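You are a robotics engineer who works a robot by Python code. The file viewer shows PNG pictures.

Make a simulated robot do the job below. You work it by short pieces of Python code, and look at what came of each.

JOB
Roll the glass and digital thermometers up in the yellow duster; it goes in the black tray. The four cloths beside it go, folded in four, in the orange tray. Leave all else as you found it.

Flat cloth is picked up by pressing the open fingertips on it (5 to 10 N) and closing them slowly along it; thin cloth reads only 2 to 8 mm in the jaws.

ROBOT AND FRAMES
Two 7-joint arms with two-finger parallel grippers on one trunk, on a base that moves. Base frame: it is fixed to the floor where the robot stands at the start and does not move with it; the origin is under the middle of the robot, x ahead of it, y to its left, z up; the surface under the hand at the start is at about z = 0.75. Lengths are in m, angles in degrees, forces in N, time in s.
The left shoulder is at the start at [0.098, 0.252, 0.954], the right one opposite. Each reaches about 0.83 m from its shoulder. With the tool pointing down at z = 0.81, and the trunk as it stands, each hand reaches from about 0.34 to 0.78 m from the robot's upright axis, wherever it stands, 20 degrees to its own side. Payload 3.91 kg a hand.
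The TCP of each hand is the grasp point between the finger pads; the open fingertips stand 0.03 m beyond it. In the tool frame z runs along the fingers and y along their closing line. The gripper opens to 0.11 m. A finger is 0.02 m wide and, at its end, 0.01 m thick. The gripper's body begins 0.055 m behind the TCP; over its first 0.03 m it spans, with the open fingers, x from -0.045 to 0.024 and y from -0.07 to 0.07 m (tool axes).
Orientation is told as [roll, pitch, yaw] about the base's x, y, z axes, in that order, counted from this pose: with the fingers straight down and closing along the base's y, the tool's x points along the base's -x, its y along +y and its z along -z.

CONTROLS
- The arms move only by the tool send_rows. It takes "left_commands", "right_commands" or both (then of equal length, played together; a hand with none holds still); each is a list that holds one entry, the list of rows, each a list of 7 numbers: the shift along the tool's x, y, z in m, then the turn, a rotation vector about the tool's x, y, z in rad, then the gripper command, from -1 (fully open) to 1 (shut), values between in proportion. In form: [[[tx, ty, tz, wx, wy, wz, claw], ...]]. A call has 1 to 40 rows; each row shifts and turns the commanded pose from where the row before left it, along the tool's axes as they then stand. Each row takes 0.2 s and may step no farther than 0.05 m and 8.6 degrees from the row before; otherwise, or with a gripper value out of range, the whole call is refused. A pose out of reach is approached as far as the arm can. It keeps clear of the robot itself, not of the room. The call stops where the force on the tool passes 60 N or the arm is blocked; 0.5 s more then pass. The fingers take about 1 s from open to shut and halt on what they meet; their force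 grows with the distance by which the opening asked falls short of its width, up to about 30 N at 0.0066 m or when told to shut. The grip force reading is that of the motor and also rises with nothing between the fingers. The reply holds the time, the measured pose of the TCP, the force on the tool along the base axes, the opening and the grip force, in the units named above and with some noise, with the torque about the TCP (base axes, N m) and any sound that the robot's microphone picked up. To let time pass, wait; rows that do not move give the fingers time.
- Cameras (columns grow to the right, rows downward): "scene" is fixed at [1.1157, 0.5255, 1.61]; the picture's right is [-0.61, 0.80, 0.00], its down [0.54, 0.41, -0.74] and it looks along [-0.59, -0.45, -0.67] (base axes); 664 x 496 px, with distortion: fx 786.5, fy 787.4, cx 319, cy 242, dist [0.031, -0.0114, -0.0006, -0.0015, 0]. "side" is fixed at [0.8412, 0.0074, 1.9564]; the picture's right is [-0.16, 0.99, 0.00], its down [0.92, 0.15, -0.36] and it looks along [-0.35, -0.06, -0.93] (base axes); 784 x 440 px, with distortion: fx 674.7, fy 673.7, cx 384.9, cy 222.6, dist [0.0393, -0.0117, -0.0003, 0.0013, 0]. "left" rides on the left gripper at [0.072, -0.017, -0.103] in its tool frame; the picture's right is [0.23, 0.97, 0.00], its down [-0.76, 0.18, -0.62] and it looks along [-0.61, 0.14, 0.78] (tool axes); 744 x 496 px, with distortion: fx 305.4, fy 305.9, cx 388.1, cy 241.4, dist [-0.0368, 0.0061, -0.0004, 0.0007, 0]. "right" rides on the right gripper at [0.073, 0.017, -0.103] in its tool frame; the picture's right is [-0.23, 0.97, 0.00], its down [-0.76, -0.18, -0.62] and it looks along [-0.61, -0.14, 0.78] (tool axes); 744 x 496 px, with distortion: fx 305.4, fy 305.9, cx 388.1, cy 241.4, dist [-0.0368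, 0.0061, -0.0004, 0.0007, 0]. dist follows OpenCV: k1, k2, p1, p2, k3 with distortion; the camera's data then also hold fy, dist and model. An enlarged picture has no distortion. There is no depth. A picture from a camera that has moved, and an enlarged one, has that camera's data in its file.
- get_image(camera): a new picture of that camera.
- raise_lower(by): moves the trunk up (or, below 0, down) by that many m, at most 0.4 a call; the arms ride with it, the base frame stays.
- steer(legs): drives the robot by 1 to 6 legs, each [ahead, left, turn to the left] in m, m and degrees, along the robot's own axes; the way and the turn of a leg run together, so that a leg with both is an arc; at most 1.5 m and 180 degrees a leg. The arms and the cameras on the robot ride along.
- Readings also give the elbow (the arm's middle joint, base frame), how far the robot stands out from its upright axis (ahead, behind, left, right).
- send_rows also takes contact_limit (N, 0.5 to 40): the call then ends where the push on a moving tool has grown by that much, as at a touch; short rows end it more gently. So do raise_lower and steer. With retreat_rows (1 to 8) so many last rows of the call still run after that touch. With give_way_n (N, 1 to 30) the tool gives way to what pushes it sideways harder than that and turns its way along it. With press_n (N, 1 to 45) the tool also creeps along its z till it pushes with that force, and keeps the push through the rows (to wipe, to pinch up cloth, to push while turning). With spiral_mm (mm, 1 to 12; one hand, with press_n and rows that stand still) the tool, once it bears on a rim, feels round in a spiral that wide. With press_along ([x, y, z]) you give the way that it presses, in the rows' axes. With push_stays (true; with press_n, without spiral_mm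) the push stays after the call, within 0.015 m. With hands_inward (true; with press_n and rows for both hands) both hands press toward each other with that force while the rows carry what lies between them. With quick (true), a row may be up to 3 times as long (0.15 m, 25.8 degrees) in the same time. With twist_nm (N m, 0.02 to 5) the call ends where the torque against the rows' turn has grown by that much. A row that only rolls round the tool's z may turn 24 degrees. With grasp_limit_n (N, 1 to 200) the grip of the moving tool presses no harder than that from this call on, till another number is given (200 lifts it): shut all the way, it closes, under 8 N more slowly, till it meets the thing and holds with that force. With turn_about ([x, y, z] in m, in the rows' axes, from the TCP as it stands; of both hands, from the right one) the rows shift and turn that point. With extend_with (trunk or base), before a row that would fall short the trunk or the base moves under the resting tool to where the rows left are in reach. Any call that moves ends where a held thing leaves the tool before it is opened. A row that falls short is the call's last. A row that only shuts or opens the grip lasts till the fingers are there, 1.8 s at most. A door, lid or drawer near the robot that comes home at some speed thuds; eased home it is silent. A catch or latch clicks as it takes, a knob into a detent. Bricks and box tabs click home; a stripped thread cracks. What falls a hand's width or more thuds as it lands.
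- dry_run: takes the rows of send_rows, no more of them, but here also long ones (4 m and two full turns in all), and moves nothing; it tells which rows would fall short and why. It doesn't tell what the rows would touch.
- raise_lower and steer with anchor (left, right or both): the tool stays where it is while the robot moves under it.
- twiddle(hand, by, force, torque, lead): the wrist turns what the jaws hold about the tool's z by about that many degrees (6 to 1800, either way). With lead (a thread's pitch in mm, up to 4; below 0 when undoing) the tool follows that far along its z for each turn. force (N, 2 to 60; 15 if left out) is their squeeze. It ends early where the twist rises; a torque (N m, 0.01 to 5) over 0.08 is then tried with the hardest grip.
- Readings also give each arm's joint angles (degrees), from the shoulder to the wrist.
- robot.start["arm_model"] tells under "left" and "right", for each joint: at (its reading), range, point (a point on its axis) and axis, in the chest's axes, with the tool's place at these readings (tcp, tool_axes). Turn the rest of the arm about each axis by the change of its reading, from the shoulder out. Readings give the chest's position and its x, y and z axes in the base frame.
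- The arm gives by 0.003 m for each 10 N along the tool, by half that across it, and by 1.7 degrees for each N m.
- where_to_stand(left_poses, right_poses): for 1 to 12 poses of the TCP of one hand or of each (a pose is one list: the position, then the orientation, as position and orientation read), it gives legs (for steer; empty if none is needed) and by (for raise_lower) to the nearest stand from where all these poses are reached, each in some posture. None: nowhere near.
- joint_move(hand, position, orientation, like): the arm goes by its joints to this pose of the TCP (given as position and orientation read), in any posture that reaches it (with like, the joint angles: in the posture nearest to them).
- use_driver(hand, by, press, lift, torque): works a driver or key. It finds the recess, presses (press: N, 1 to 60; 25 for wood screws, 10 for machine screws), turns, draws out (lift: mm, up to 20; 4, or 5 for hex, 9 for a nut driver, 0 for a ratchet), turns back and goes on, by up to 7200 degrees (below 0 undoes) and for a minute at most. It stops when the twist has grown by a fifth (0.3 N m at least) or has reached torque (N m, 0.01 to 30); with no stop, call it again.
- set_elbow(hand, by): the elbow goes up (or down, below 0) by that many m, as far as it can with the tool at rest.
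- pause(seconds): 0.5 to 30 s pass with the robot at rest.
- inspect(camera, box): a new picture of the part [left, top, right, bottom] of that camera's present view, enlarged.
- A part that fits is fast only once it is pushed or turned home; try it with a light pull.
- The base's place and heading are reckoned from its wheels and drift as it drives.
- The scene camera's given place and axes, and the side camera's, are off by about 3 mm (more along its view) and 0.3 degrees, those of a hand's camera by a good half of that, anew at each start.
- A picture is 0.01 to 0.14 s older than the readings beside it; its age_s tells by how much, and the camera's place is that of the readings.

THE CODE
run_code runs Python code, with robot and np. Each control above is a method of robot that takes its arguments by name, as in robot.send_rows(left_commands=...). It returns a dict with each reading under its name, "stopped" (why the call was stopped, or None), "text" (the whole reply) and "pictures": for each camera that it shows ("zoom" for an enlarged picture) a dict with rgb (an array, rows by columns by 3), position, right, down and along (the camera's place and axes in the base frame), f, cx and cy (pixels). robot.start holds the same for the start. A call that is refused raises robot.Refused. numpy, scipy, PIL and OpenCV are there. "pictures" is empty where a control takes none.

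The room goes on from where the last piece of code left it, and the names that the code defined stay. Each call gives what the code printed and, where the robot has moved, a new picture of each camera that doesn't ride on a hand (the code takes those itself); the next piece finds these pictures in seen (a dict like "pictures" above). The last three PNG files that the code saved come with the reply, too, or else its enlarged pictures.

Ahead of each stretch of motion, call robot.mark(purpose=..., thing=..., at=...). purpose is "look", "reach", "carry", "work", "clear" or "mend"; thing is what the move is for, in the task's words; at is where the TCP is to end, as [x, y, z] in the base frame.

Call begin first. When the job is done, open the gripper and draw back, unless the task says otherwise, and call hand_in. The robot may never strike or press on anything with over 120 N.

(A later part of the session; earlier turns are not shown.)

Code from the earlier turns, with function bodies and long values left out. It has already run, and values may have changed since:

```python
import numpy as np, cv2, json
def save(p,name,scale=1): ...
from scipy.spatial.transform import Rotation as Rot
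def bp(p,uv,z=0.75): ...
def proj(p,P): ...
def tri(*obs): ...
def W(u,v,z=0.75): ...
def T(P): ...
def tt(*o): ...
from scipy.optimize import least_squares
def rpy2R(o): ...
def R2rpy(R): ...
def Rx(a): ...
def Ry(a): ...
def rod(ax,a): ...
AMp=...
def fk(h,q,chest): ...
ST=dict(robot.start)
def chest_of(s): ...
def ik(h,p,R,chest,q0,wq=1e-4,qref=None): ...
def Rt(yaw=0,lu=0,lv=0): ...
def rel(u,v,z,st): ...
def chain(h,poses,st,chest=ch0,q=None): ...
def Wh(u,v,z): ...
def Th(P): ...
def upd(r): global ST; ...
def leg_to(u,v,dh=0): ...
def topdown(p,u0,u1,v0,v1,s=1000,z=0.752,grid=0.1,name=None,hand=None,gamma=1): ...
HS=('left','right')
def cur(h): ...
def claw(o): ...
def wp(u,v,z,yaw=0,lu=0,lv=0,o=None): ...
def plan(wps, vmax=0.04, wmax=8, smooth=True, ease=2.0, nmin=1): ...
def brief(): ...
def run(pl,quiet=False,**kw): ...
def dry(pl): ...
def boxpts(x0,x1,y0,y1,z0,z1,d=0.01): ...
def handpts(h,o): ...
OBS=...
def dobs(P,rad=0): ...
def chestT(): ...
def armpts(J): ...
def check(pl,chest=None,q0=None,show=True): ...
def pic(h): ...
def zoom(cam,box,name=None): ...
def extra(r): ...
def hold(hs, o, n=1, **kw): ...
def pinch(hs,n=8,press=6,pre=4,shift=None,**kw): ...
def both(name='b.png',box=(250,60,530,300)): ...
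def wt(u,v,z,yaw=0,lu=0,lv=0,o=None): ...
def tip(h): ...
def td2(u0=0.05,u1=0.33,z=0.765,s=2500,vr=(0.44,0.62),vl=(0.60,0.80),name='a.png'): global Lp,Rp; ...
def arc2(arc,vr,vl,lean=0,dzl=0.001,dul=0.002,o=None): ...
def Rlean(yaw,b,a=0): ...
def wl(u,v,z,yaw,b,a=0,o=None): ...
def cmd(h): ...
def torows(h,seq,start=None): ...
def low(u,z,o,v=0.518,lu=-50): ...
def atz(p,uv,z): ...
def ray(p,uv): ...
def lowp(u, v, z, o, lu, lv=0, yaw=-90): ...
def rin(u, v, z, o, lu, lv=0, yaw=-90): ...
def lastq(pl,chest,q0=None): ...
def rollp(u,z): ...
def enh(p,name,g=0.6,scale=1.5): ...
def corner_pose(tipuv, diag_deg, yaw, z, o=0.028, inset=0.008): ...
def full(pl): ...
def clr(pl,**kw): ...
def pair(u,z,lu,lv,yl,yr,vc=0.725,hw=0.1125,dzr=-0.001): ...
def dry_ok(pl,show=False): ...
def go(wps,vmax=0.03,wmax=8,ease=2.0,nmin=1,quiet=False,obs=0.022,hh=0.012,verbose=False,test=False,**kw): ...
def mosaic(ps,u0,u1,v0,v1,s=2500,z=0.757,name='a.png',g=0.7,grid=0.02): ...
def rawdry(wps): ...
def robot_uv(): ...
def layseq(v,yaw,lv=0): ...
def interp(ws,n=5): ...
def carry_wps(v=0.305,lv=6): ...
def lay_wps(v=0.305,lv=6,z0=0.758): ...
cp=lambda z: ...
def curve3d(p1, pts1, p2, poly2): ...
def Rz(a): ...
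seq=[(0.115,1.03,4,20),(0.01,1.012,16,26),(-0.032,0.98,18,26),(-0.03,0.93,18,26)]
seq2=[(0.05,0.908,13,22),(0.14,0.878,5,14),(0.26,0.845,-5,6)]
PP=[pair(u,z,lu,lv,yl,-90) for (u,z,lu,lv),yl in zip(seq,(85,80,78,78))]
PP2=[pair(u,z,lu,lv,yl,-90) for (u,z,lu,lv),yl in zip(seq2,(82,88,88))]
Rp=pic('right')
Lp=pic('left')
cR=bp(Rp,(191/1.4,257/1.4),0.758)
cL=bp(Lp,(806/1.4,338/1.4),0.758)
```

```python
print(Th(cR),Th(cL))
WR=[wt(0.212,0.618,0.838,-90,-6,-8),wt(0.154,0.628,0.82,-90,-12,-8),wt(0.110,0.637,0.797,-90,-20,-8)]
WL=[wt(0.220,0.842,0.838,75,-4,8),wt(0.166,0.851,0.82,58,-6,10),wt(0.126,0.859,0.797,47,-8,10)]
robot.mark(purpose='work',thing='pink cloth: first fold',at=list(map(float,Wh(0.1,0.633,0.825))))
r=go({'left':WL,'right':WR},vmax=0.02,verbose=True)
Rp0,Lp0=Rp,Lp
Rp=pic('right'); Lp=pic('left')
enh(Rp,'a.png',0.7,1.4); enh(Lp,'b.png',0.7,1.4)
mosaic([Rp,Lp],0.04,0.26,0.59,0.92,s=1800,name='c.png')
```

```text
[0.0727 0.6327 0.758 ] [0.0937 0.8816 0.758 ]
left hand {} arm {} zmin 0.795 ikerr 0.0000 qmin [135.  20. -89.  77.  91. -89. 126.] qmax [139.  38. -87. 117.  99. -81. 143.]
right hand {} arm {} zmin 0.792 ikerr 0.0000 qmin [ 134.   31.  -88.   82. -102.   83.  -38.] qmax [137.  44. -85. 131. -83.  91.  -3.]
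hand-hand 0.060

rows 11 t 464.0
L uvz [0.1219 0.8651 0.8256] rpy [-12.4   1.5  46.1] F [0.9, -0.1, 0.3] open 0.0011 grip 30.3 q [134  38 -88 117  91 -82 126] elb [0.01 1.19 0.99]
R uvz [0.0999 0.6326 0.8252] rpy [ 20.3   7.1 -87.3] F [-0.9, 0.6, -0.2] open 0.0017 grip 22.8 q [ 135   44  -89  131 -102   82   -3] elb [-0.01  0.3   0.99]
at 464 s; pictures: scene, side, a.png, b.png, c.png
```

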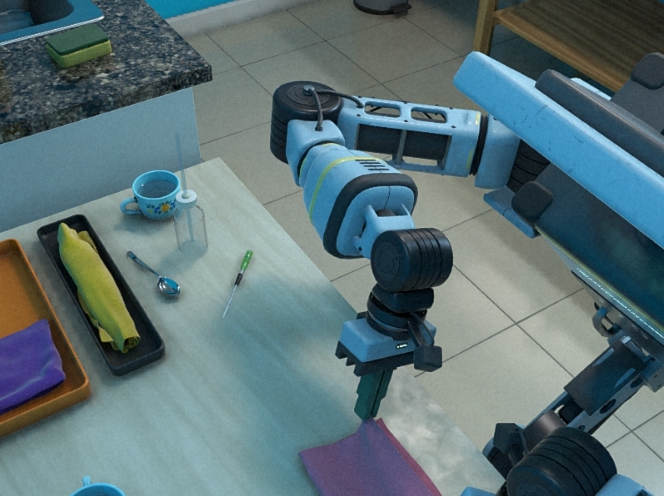

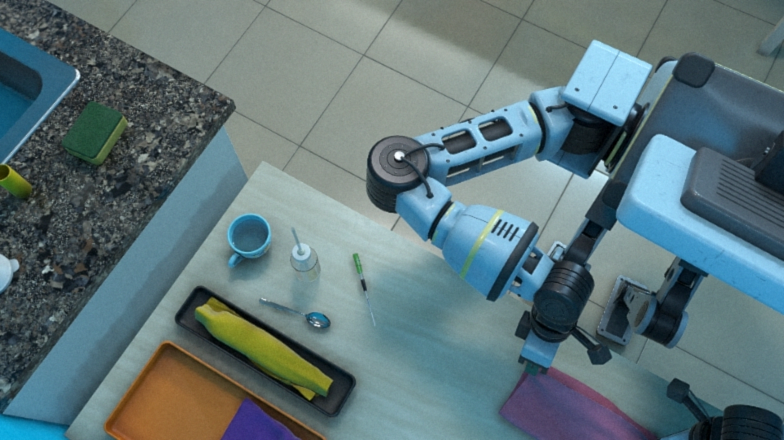

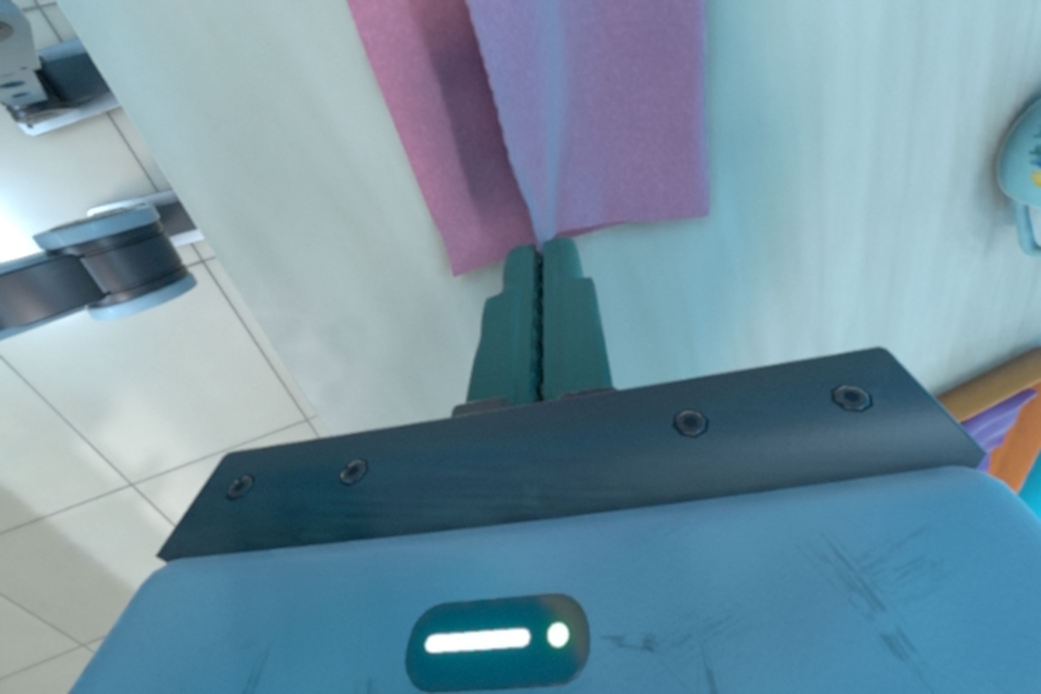

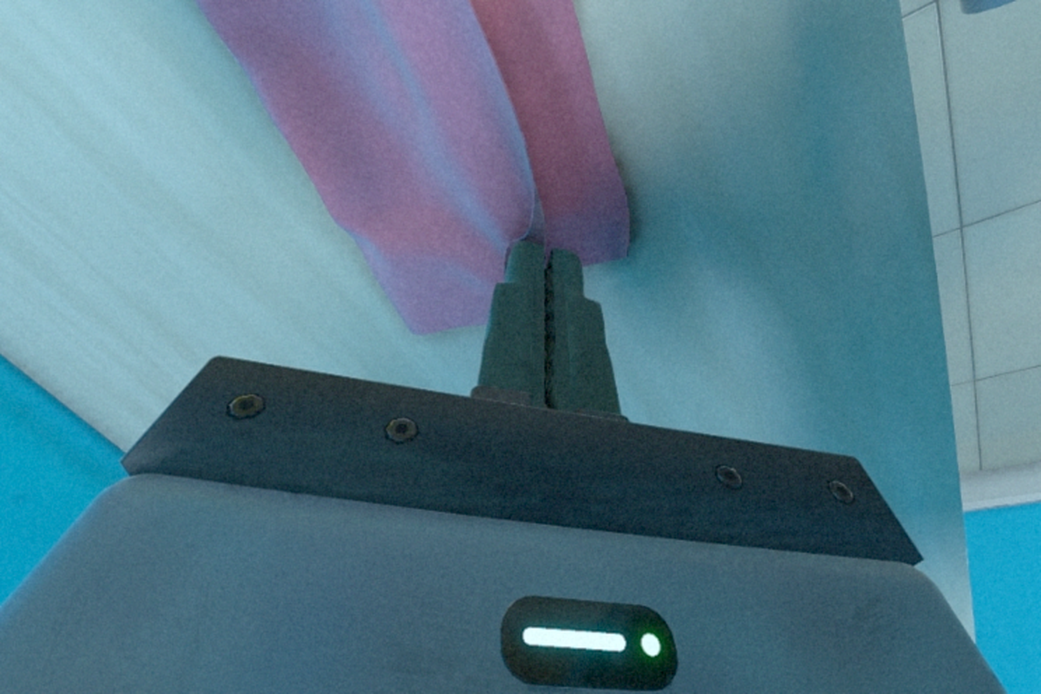

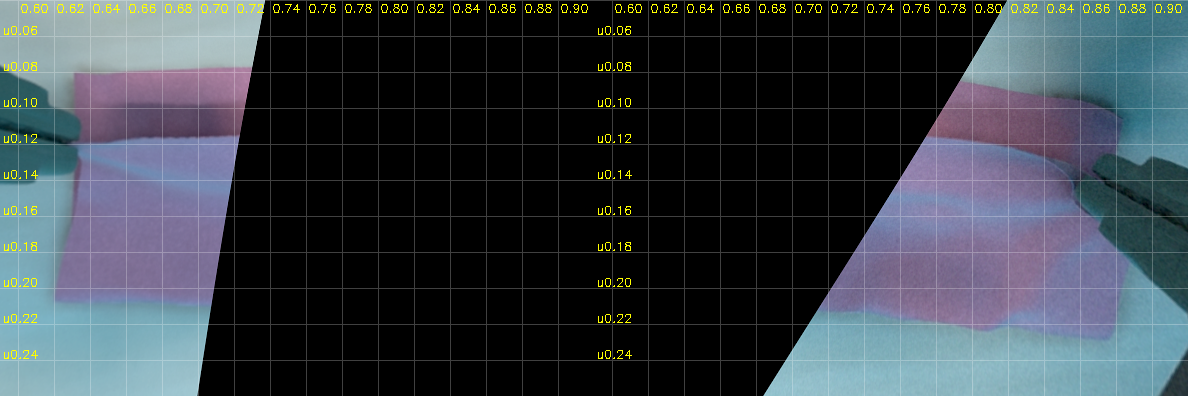

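```python
z2=zoom('left',(320,110,470,230)); enh(z2,'b.png',0.6,1.2)
z3=zoom('right',(310,110,460,230)); enh(z3,'a.png',0.8,1.2)
WR=[wt(0.096,0.639,0.781,-90,-27,-7),wt(0.094,0.639,0.764,-90,-32,-6)]
WL=[wt(0.116,0.861,0.781,46,-8,9),wt(0.119,0.861,0.764,45,-8,8)]
pl=go({'left':WL,'right':WR},vmax=0.012,test=True)
```

```text
left hand {} arm {} zmin 0.762 ikerr 0.0000 qmin [132.  37. -91. 117.  87. -82. 126.] qmax [134.  38. -89. 119.  91. -80. 127.]
right hand {} arm {} zmin 0.758 ikerr 0.0000 qmin [ 131.   42.  -95.  132. -124.   82.   -2.] qmax [ 135.   44.  -89.  141. -103.   86.   10.]
hand-hand 0.066

dry 6 every row is in reach
at 464 s; pictures: scene, side, b.png, a.png
```

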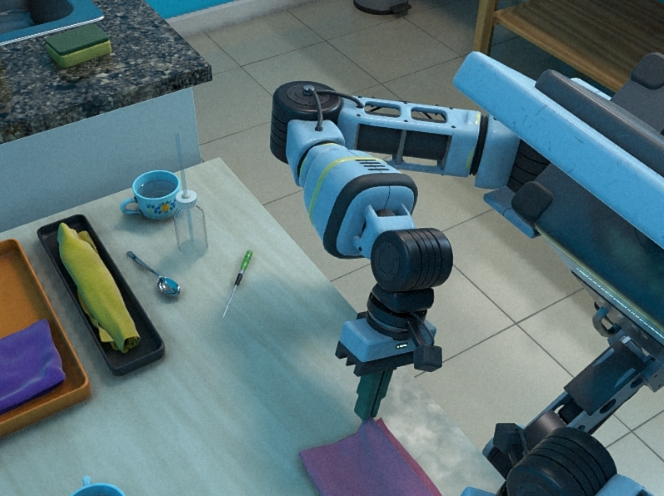

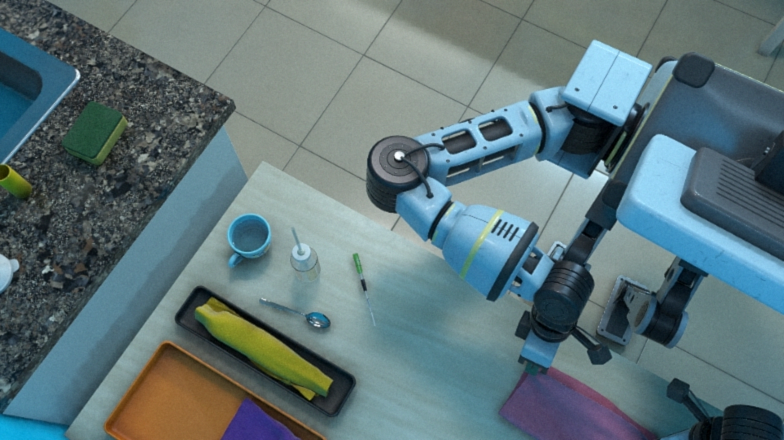

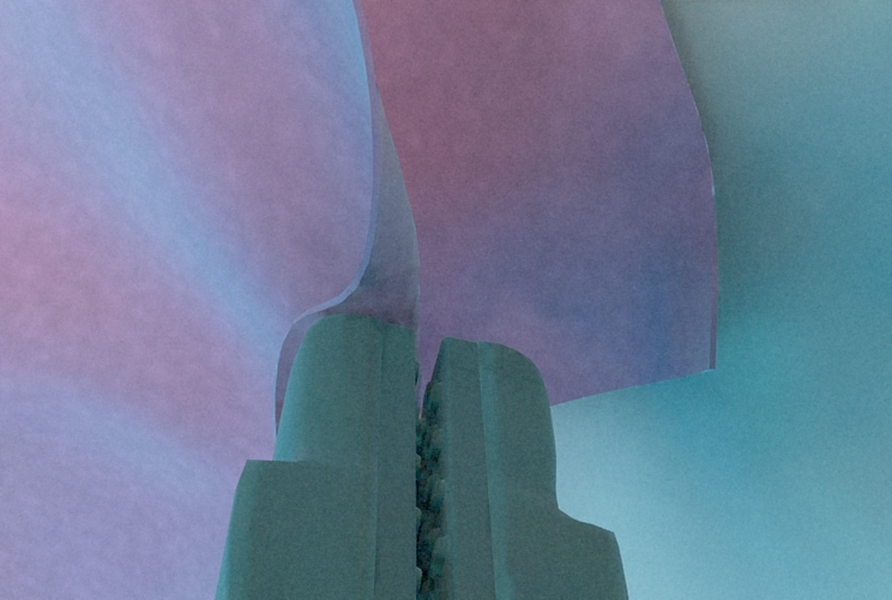

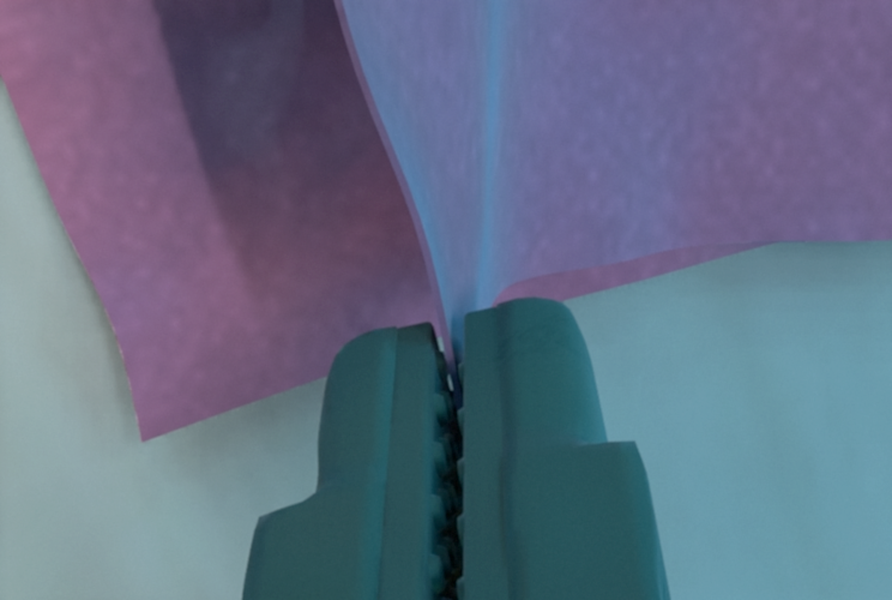

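```python
robot.mark(purpose='work',thing='pink cloth: first fold',at=list(map(float,Wh(0.078,0.636,0.79))))
r=go({'left':WL,'right':WR},vmax=0.012)
robot.mark(purpose='clear',thing='pink cloth',at=list(map(float,Wh(0.06,0.63,0.83))))
d=0.7071
r=go({'left':[wt(0.119-0.008*d,0.861+0.008*d,0.765,45,-8,8,0.016)],'right':[wt(0.088,0.639,0.767,-90,-32,-6,0.016)]},vmax=0.012,ease=0,nmin=3,quiet=True)
r=go({'left':[wt(0.119-0.028*d,0.861+0.028*d,0.768,45,-6,8,0.018),wt(0.119-0.045*d,0.861+0.045*d,0.785,45,-4,8,0.018),wt(0.085,0.897,0.82,45,-2,8,0.018)],
      'right':[wt(0.073,0.638,0.771,-90,-28,-6,0.018),wt(0.062,0.636,0.787,-90,-22,-6,0.018),wt(0.068,0.636,0.82,-90,-12,-6,0.018)]},vmax=0.012,ease=1.5)
Rp=pic('right'); Lp=pic('left')
enh(Rp,'a.png',0.7,1.4); enh(Lp,'b.png',0.7,1.4)
mosaic([Rp,Lp],0.04,0.26,0.59,0.92,s=1800,name='c.png')
```

```text
rows 6 t 465.4
L uvz [0.1144 0.8648 0.7938] rpy [-11.5  -0.1  44.5] F [1.1, 0.2, 0.6] open 0.0011 grip 29.6 q [133  37 -92 119  87 -80 127] elb [0.01 1.19 0.98]
R uvz [0.0772 0.6366 0.7889] rpy [ 32.1   5.1 -86.5] F [-0.7, 0.4, 0.1] open 0.0017 grip 22.7 q [ 130   42  -95  142 -124   86   10] elb [-0.    0.31  0.97]
rows 9 t 468.4
L uvz [0.085  0.9008 0.8503] rpy [-6.8  4.4 44.2] F [0.7, 0.4, 0.5] open 0.0162 grip 0.0 q [138  43 -88 121 102 -86 123] elb [-0.01  1.22  1.01]
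R uvz [0.0611 0.6329 0.8495] rpy [ 11.9   5.8 -88.8] F [-1.1, 0.3, -0.2] open 0.0185 grip 0.1 q [138  42 -86 132 -89  87  -1] elb [-0.01  0.31  1.01]
at 468 s; pictures: scene, side, a.png, b.png, c.png
```

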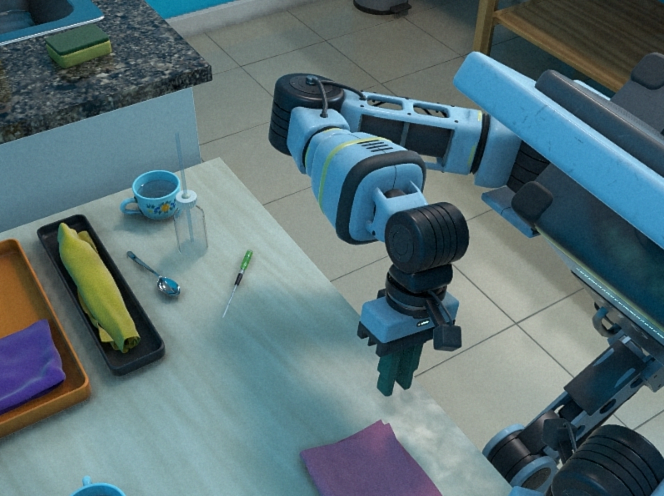

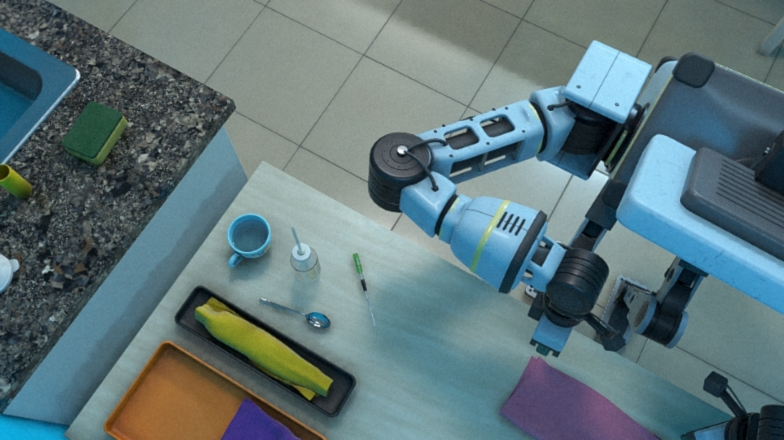

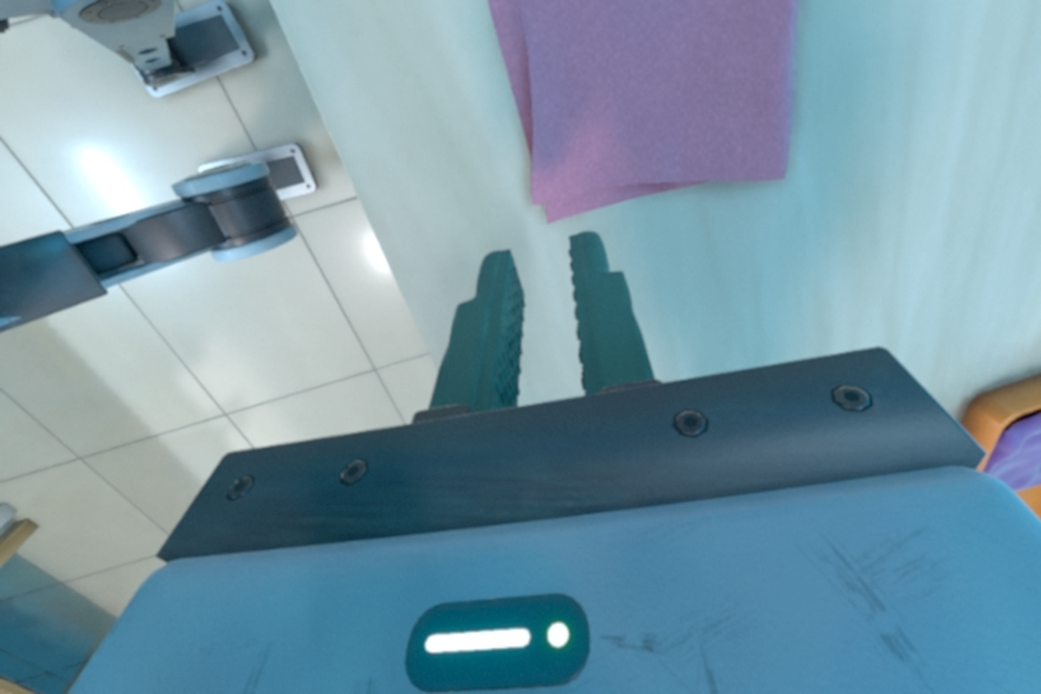

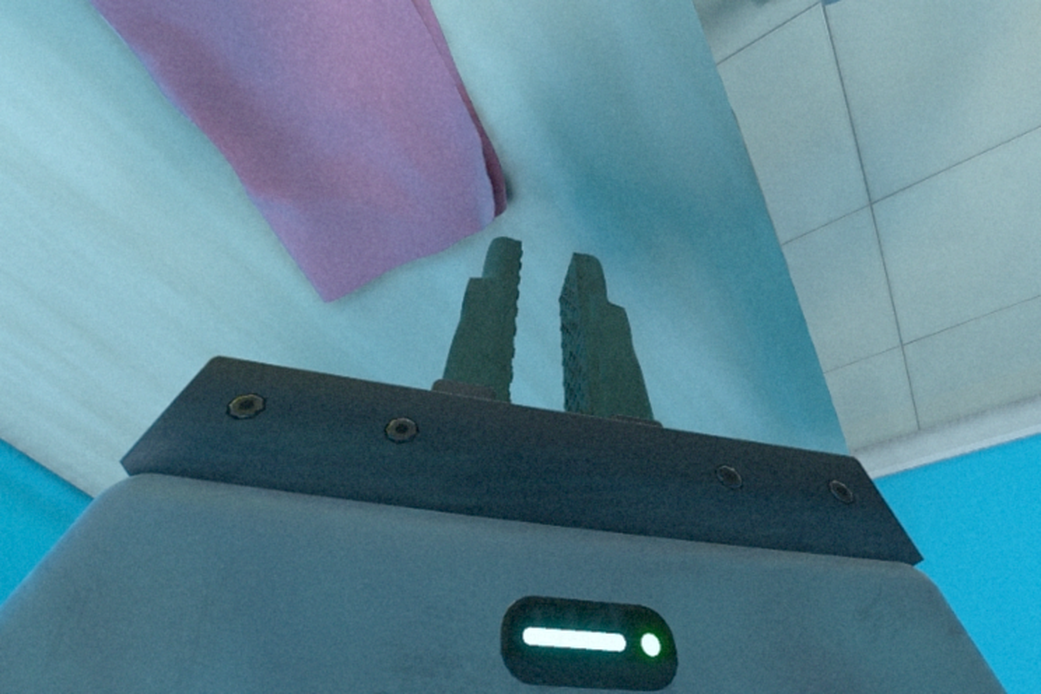

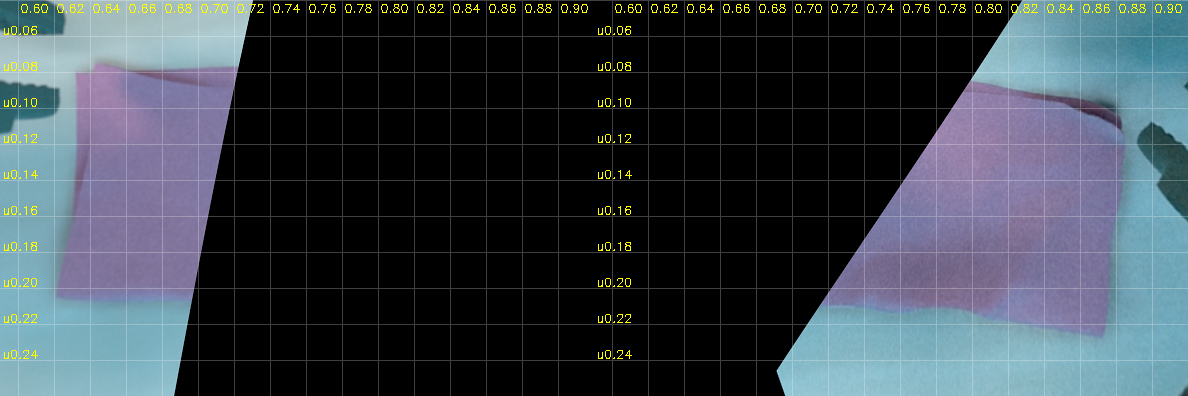

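```python
print(OBS)
Cs=seen['side']; Sc=seen['scene']
topdown(Cs,0.0,0.6,0.0,0.95,s=1100,z=0.757,grid=0.05,name='a.png',gamma=0.8)
```

```text
{'straw': (0.143, 0.198, 0.004, 0.978), 'cap': (0.144, 0.199, 0.017, 0.865), 'bottle': (0.144, 0.199, 0.026, 0.845), 'cup': (0.153, 0.087, 0.041, 0.811), 'sponge': (0.155, -0.195, 0.055, 0.947), 'jug': (0.48, 1.172, 0.062, 0.95), 'mug': (0.43, 0.56, 0.055, 0.85)}
at 468 s; pictures: a.png
```

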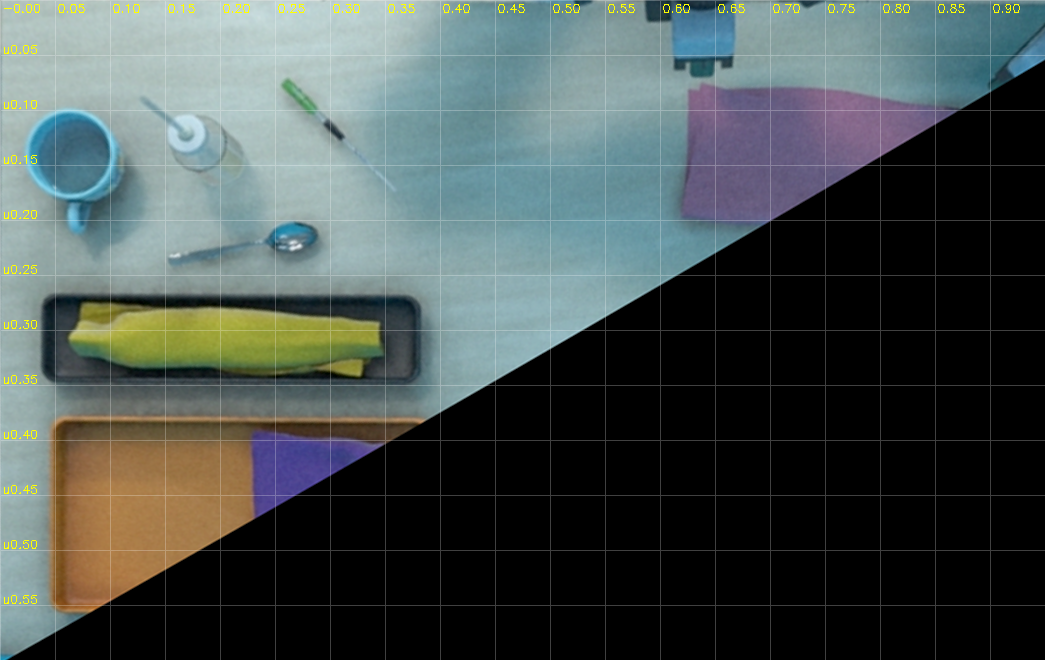

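```python
robot.mark(purpose='reach',thing='pink cloth, middle of the strip',at=list(map(float,Wh(0.146,0.75,0.86))))
WR=[wt(0.105,0.68,0.845,-135,-6,-3,0.045),wt(0.146,0.75,0.83,-185,0,0,0.068)]
WL=[wt(0.095,0.95,0.89,45,-2,4,0.024),wt(0.11,1.0,0.96,45,0,0,0.028)]
r=go({'left':WL,'right':WR},vmax=0.03,verbose=True)
Rp=pic('right'); Lp=pic('left')
enh(Rp,'a.png',0.7,1.4); enh(Lp,'b.png',0.7,1.4)
mosaic([Rp],0.04,0.26,0.59,0.92,s=2500,name='c.png')
```

```text
left hand {} arm {} zmin 0.821 ikerr 0.0000 qmin [ 138.   44.  -87.  105.  102. -109.  107.] qmax [153.  48. -83. 121. 114. -87. 122.]
right hand {} arm {} zmin 0.817 ikerr 0.0000 qmin [138.  14. -92.  92. -88.  88.   1.] qmax [142.  42. -85. 131. -77.  92.  83.]
hand-hand 0.105

rows 15 t 471.8
L uvz [0.1094 0.9995 0.9901] rpy [ 0.2 -0.3 45.1] F [0.4, 0.2, 0.2] open 0.0283 grip 0.0 q [ 152   47  -82  105  113 -110  108] elb [-0.05  1.24  1.06]
R uvz [0.1457 0.7497 0.8595] rpy [ -0.2   0.1 174.9] F [-1.0, 0.3, -0.1] open 0.068 grip 0.1 q [141  15 -91  92 -77  91  83] elb [0.05 0.46 1.03]
at 472 s; pictures: scene, side, a.png, b.png, c.png
```

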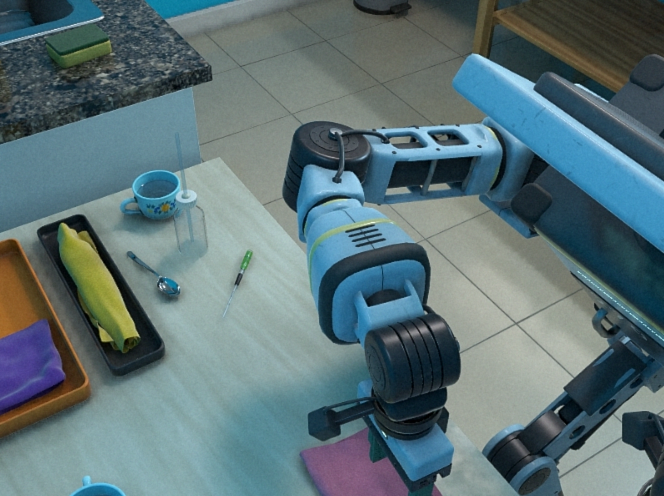

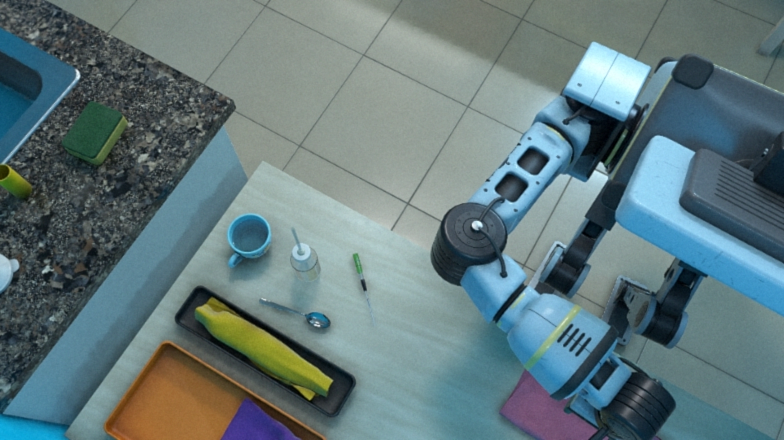

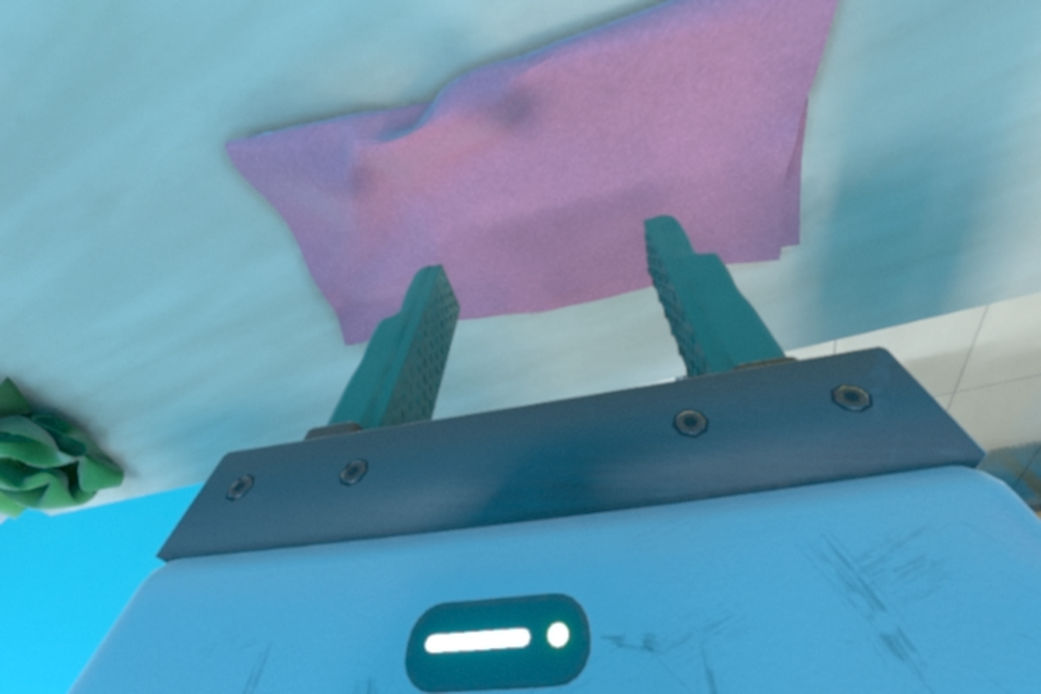

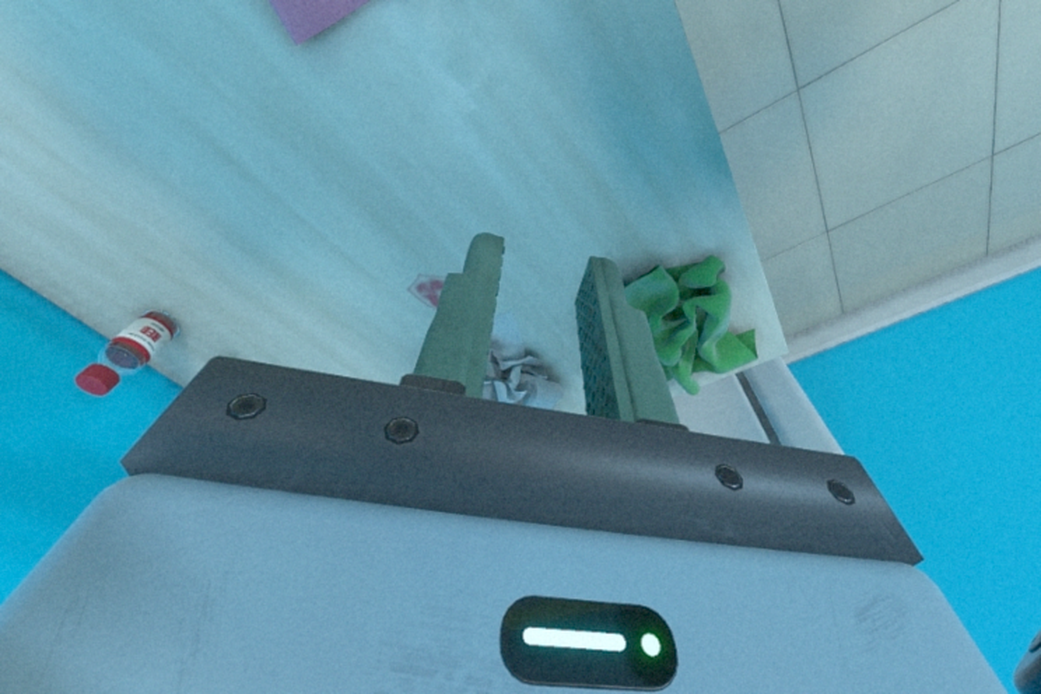

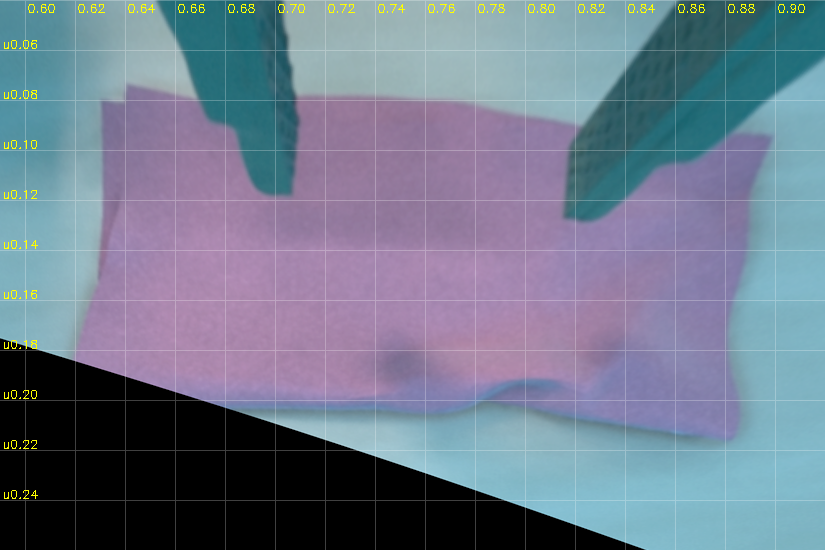

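```python
LpH=Lp
robot.mark(purpose='reach',thing='pink cloth, middle of the strip',at=list(map(float,Wh(0.144,0.753,0.789))))
r=go({'right':[wt(0.144,0.753,0.78,-184,0,0,0.068),wt(0.144,0.753,0.7605,-184,0,0,0.068)]},vmax=0.02,ease=2)
r=pinch(['right'],n=14,press=10,pre=2)
print(r['text'][-400:])
Rp=pic('right'); enh(Rp,'a.png',0.7,1.4)
z=zoom('right',(290,90,490,260)); enh(z,'b.png',0.7,1.2)
```

```text
rows 6 t 473.4
L uvz [0.1094 0.9995 0.9897] rpy [ 0.2 -0.3 45.1] F [0.3, 0.2, 0.3] open 0.0283 grip 0.1 q [ 152   47  -82  105  113 -110  108] elb [-0.05  1.24  1.06]
R uvz [0.1446 0.7528 0.7906] rpy [  0.1   0.  175.9] F [-1.0, 0.1, -0.1] open 0.068 grip 0.1 q [135  14 -95  94 -83  86  84] elb [0.06 0.46 1.  ]
L uvz [0.1087 0.9992 0.9902] rpy [ 0.1 -0.3 45.1] F [0.5, 0.4, 0.2] open 0.0283 grip 0.0 q [ 152   47  -82  105  113 -110  108] elb [-0.05  1.24  1.06]
R uvz [0.1445 0.7534 0.7859] rpy [  0.2   0.2 176. ] F [-2.2, -0.4, 10.5] open 0.0028 grip 30.3 q [135  14 -96  94 -84  86  84] elb [0.06 0.46 1.  ]
, 14.0, -95.6, 94.0, -83.8, 85.9, 83.5]
right_elbow: [0.5162, 0.0761, 0.9951]
right joints allow a turn about the tool's z of: [90.0, -250.0]
trunk travel left (down, up): [-0.219, 0.296]
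robot x, y, heading: [0.223, 0.5088, -20.5]
stands out: [0.61, 0.32, 0.55, 0.37]
chest position: [0.2973, 0.4801, 0.9713]
chest axes: [[0.74, -0.273, -0.6147], [0.3462, 0.9382, 0.0001], [0.5767, -0.2129, 0.7887]]
at 480 s; pictures: scene, side, a.png, b.png
```

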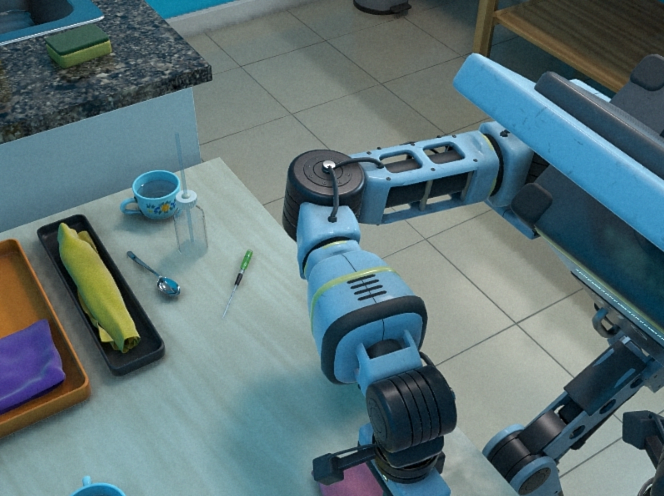

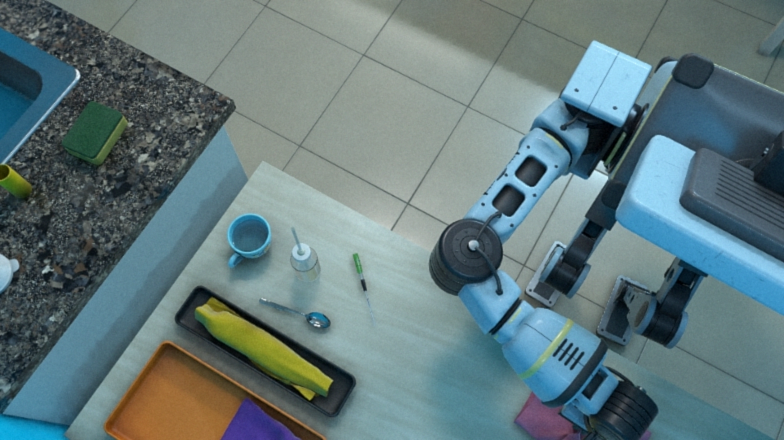

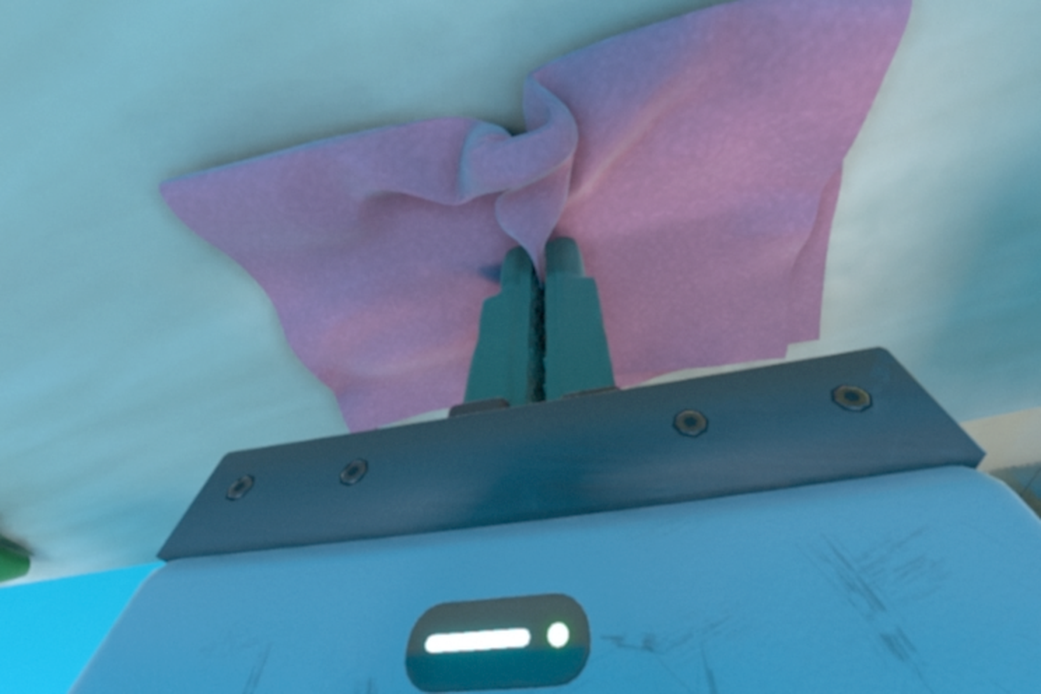

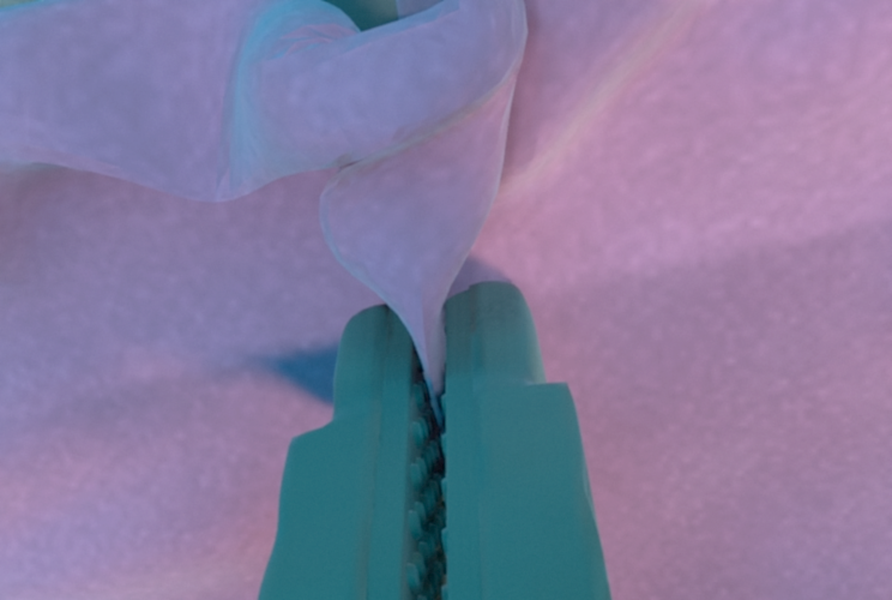

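```python
def laywps(v,z0,lv=4,yaw=-90):
    return [wt(0.50,v,0.905,yaw,-42,lv,0),wt(0.538,v,z0+0.122,yaw,-44,lv,0),wt(0.526,v,z0+0.092,yaw,-45,lv,0),wt(0.478,v,z0+0.052,yaw,-44,lv,0),wt(0.45,v,z0+0.032,yaw,-38,lv+2,0),wt(0.426,v,z0+0.016,yaw,-32,lv+4,0)]
cpT,cRT=chestT(); ru=robot_uv(); print(ru,cpT)
for (uu,vv) in [(-0.31,0.45),(-0.31,0.5),(-0.31,0.55),(-0.31,0.6),(-0.31,0.40)]:
  for lv in (4,10):
    ch=(cpT+np.array([uu-ru[0],vv-ru[1],0]),cRT)
    w=laywps(0.152,0.758,lv)
    print((uu,vv),lv,end=' ')
    check({'right':w},chest=ch,q0={'right':[140,30,-90,60,-100,60,-40]})
print({h:AMp[h][5] for h in HS})
```

```text
[-0.3653  0.7626] [-0.2856  0.7615  0.9713]
(-0.31, 0.45) 4 right hand {} arm {'straw': 0.042, 'cap': 0.076, 'counter': 0.022} zmin 0.768 ikerr 0.0000 qmin [ 135.   27. -102.   50. -118.   54.  -59.] qmax [ 142.   40.  -96.   81. -106.   67.  -39.]
(-0.31, 0.45) 10 right hand {} arm {'straw': 0.031, 'cap': 0.07, 'counter': 0.032} zmin 0.767 ikerr 0.0000 qmin [ 136.   24. -105.   49. -122.   58.  -53.] qmax [ 143.   37.  -99.   81. -110.   71.  -34.]
(-0.31, 0.5) 4 right hand {} arm {'straw': 0.029, 'cap': 0.067, 'bottle': 0.079, 'counter': 0.026} zmin 0.768 ikerr 0.0000 qmin [ 134.   30. -101.   47. -116.   52.  -66.] qmax [ 141.   45.  -95.   80. -103.   65.  -46.]
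(-0.31, 0.5) 10 right hand {} arm {'straw': 0.017, 'cap': 0.062, 'bottle': 0.075, 'counter': 0.038} zmin 0.767 ikerr 0.0000 qmin [ 136.   28. -104.   48. -121.   55.  -59.] qmax [ 143.   42.  -98.   80. -109.   68.  -40.]
(-0.31, 0.55) 4 right hand {} arm {'straw': 0.006, 'cap': 0.058, 'bottle': 0.071, 'counter': 0.04} zmin 0.768 ikerr 0.0000 qmin [ 133.   32.  -99.   42. -112.   51.  -75.] qmax [ 141.   49.  -92.   77. -100.   63.  -53.]
(-0.31, 0.55) 10 right hand {} arm {'straw': 0.0, 'cap': 0.054, 'bottle': 0.068, 'counter': 0.052} zmin 0.767 ikerr 0.0000 qmin [ 135.   31. -103.   44. -118.   53.  -67.] qmax [ 142.   47.  -97.   78. -106.   66.  -47.]
(-0.31, 0.6) 4 right hand {} arm {'straw': -0.022, 'cap': 0.048, 'bottle': 0.063, 'counter': 0.065} zmin 0.768 ikerr 0.0000 qmin [ 131.   32.  -97.   33. -108.   49.  -86.] qmax [140.  52. -89.  73. -96.  61. -61.]
(-0.31, 0.6) 10 right hand {} arm {'straw': -0.019, 'cap': 0.045, 'bottle': 0.062, 'counter': 0.076} zmin 0.767 ikerr 0.0000 qmin [ 133.   32. -101.   37. -115.   51.  -77.] qmax [ 141.   50.  -94.   75. -102.   64.  -54.]
(-0.31, 0.4) 4 right hand {} arm {'straw': 0.052, 'counter': 0.026} zmin 0.768 ikerr 0.0000 qmin [ 135.   22. -102.   50. -120.   56.  -53.] qmax [ 142.   34.  -97.   81. -108.   69.  -34.]
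(-0.31, 0.4) 10 right hand {} arm {'straw': 0.042, 'cap': 0.076, 'counter': 0.033} zmin 0.767 ikerr 0.0000 qmin [ 137.   19. -105.   49. -122.   60.  -49.] qmax [ 143.   31. -100.   80. -111.   73.  -29.]
{'left': array([[ -66.,  170.],
       [ -23.,  147.],
       [-147.,  147.],
       [   2.,  144.],
       [-164.,  164.],
       [-115.,  115.],
       [-172.,  172.]]), 'right': array([[ -66.,  170.],
       [ -23.,  147.],
       [-147.,  147.],
       [   2.,  144.],
       [-164.,  164.],
       [-115.,  115.],
       [-172.,  172.]])}
at 480 s; pictures: none, as the robot has not moved
```

```python
def ik_elb(h,p,R,ch,q0,ez):
    rng=AMp[h][5]
    def f(q):
        pp,RR,J,_=fk(h,q,ch)
        return np.concatenate([(pp-p),0.2*Rot.from_matrix(RR@R.T).as_rotvec(),[0.05*(J[3][2]-ez)]])
    r=least_squares(f,np.clip(q0,rng[:,0]+1.1,rng[:,1]-1.1),bounds=(rng[:,0]+1,rng[:,1]-1))
    return r.x,np.linalg.norm(r.fun[:6])
for (uu,vv) in [(-0.31,0.42),(-0.31,0.47),(-0.34,0.42),(-0.365,0.42)]:
  ch=(cpT+np.array([uu-ru[0],vv-ru[1],0]),cRT)
  for i in (1,3,5):
    w=laywps(0.152,0.758,6)[i]
    s=''
    for ez in (0.98,1.02,1.06,1.10):
        q,e=ik_elb('right',w[0],w[1],ch,np.array([140,30,-90,60,-100,60,-40.]),ez)
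        J=fk('right',q,ch)[2]; d=dobs(*armpts(J))
        s+=' | e(%.2f %.2f %.3f) st %.3f ct %.3f q1 %d err %.4f'%(*J[3],d['straw'],d['counter'],q[0],e)
    print((uu,vv),i,s)
```

```text
(-0.31, 0.42) 1  | e(0.10 0.07 0.980) st 0.061 ct 0.042 q1 130 err 0.0000 | e(0.10 0.07 1.020) st 0.069 ct 0.074 q1 140 err 0.0000 | e(0.09 0.08 1.060) st 0.074 ct 0.113 q1 149 err 0.0000 | e(0.09 0.11 1.086) st 0.075 ct 0.134 q1 155 err 0.0000
(-0.31, 0.42) 3  | e(0.07 -0.00 0.980) st 0.058 ct 0.015 q1 132 err 0.0000 | e(0.07 0.01 1.020) st 0.056 ct 0.056 q1 142 err 0.0000 | e(0.07 0.03 1.060) st 0.052 ct 0.091 q1 151 err 0.0000 | e(0.07 0.06 1.097) st 0.046 ct 0.114 q1 158 err 0.0000
(-0.31, 0.42) 5  | e(0.07 -0.00 0.980) st 0.045 ct 0.015 q1 133 err 0.0000 | e(0.07 0.01 1.020) st 0.043 ct 0.055 q1 142 err 0.0000 | e(0.07 0.03 1.060) st 0.039 ct 0.090 q1 151 err 0.0000 | e(0.07 0.06 1.100) st 0.034 ct 0.119 q1 158 err 0.0000
(-0.31, 0.47) 1  | e(0.09 0.09 0.980) st 0.040 ct 0.061 q1 130 err 0.0000 | e(0.09 0.09 1.020) st 0.050 ct 0.090 q1 140 err 0.0000 | e(0.09 0.11 1.060) st 0.058 ct 0.132 q1 150 err 0.0000 | e(0.08 0.13 1.082) st 0.062 ct 0.159 q1 154 err 0.0001
(-0.31, 0.47) 3  | e(0.06 0.02 0.980) st 0.045 ct 0.020 q1 133 err 0.0000 | e(0.06 0.03 1.020) st 0.042 ct 0.061 q1 143 err 0.0000 | e(0.06 0.05 1.060) st 0.039 ct 0.102 q1 152 err 0.0000 | e(0.06 0.08 1.091) st 0.037 ct 0.118 q1 158 err 0.0000
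(-0.31, 0.47) 5  | e(0.05 0.02 0.980) st 0.034 ct 0.019 q1 133 err 0.0000 | e(0.06 0.03 1.020) st 0.031 ct 0.060 q1 143 err 0.0000 | e(0.06 0.05 1.060) st 0.027 ct 0.104 q1 152 err 0.0000 | e(0.06 0.08 1.094) st 0.024 ct 0.123 q1 159 err 0.0000
(-0.34, 0.42) 1  | e(0.09 0.13 0.980) st 0.012 ct 0.090 q1 129 err 0.0000 | e(0.08 0.13 1.020) st 0.026 ct 0.114 q1 140 err 0.0000 | e(0.08 0.14 1.041) st 0.028 ct 0.135 q1 146 err 0.0001 | e(0.08 0.14 1.041) st 0.029 ct 0.135 q1 146 err 0.0004
(-0.34, 0.42) 3  | e(0.06 0.02 0.980) st 0.044 ct 0.020 q1 132 err 0.0000 | e(0.06 0.03 1.020) st 0.041 ct 0.061 q1 141 err 0.0000 | e(0.06 0.06 1.060) st 0.036 ct 0.104 q1 150 err 0.0000 | e(0.05 0.08 1.080) st 0.033 ct 0.116 q1 154 err 0.0000
(-0.34, 0.42) 5  | e(0.05 0.02 0.980) st 0.034 ct 0.019 q1 132 err 0.0000 | e(0.05 0.03 1.020) st 0.030 ct 0.060 q1 141 err 0.0000 | e(0.05 0.05 1.060) st 0.025 ct 0.103 q1 150 err 0.0000 | e(0.05 0.08 1.086) st 0.020 ct 0.122 q1 155 err 0.0000
(-0.365, 0.42) 1  | e(0.06 0.17 0.996) st -0.008 ct 0.137 q1 134 err 0.0138 | e(0.06 0.17 0.996) st -0.008 ct 0.137 q1 134 err 0.0138 | e(0.06 0.17 0.996) st -0.008 ct 0.137 q1 134 err 0.0138 | e(0.06 0.17 0.997) st -0.007 ct 0.136 q1 136 err 0.0138
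(-0.365, 0.42) 3  | e(0.04 0.05 0.980) st 0.031 ct 0.033 q1 132 err 0.0000 | e(0.04 0.06 1.020) st 0.027 ct 0.074 q1 141 err 0.0000 | e(0.04 0.10 1.060) st 0.020 ct 0.117 q1 150 err 0.0000 | e(0.04 0.10 1.061) st 0.020 ct 0.117 q1 150 err 0.0001
(-0.365, 0.42) 5  | e(0.04 0.04 0.980) st 0.021 ct 0.029 q1 132 err 0.0000 | e(0.04 0.06 1.020) st 0.017 ct 0.070 q1 141 err 0.0000 | e(0.04 0.09 1.060) st 0.010 ct 0.118 q1 150 err 0.0000 | e(0.04 0.10 1.069) st 0.008 ct 0.123 q1 151 err 0.0001
at 480 s; pictures: none, as the robot has not moved
```

```python
print(T(np.array([0,0,0.])), Th(np.array([0,0,0.])))
print(ST['stands out'])
WR=[wt(0.146,0.75,0.82,-184,0,0),wt(0.155,0.73,0.885,-176,-2,0),wt(0.22,0.68,0.925,-145,-12,2),wt(0.33,0.66,0.97,-100,-26,4)]
pl=go({'right':WR},vmax=0.025,test=True)
q=check(full(pl),show=False)
print(fk('right',q['right'],chestT())[2][[1,3,5]])
```

```text
[-0.3946  0.1995  0.    ] [-0.3978  0.208   0.    ]
[0.61, 0.32, 0.55, 0.37]
right hand {} arm {} zmin 0.762 ikerr 0.0000 qmin [135.  14. -95.  66. -95.  86. -29.] qmax [151.  20. -87.  94. -75.  99.  83.]
left hand {} arm {} zmin 0.960 ikerr 0.0000 qmin [ 152.   47.  -82.  105.  113. -110.  108.] qmax [ 152.   47.  -82.  105.  113. -110.  108.]
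hand-hand 0.147

dry 18 every row is in reach

[[-0.2696  0.5095  0.959 ]
 [ 0.0348  0.4541  1.0854]
 [ 0.2337  0.6754  1.1673]]
at 480 s; pictures: scene, side
```

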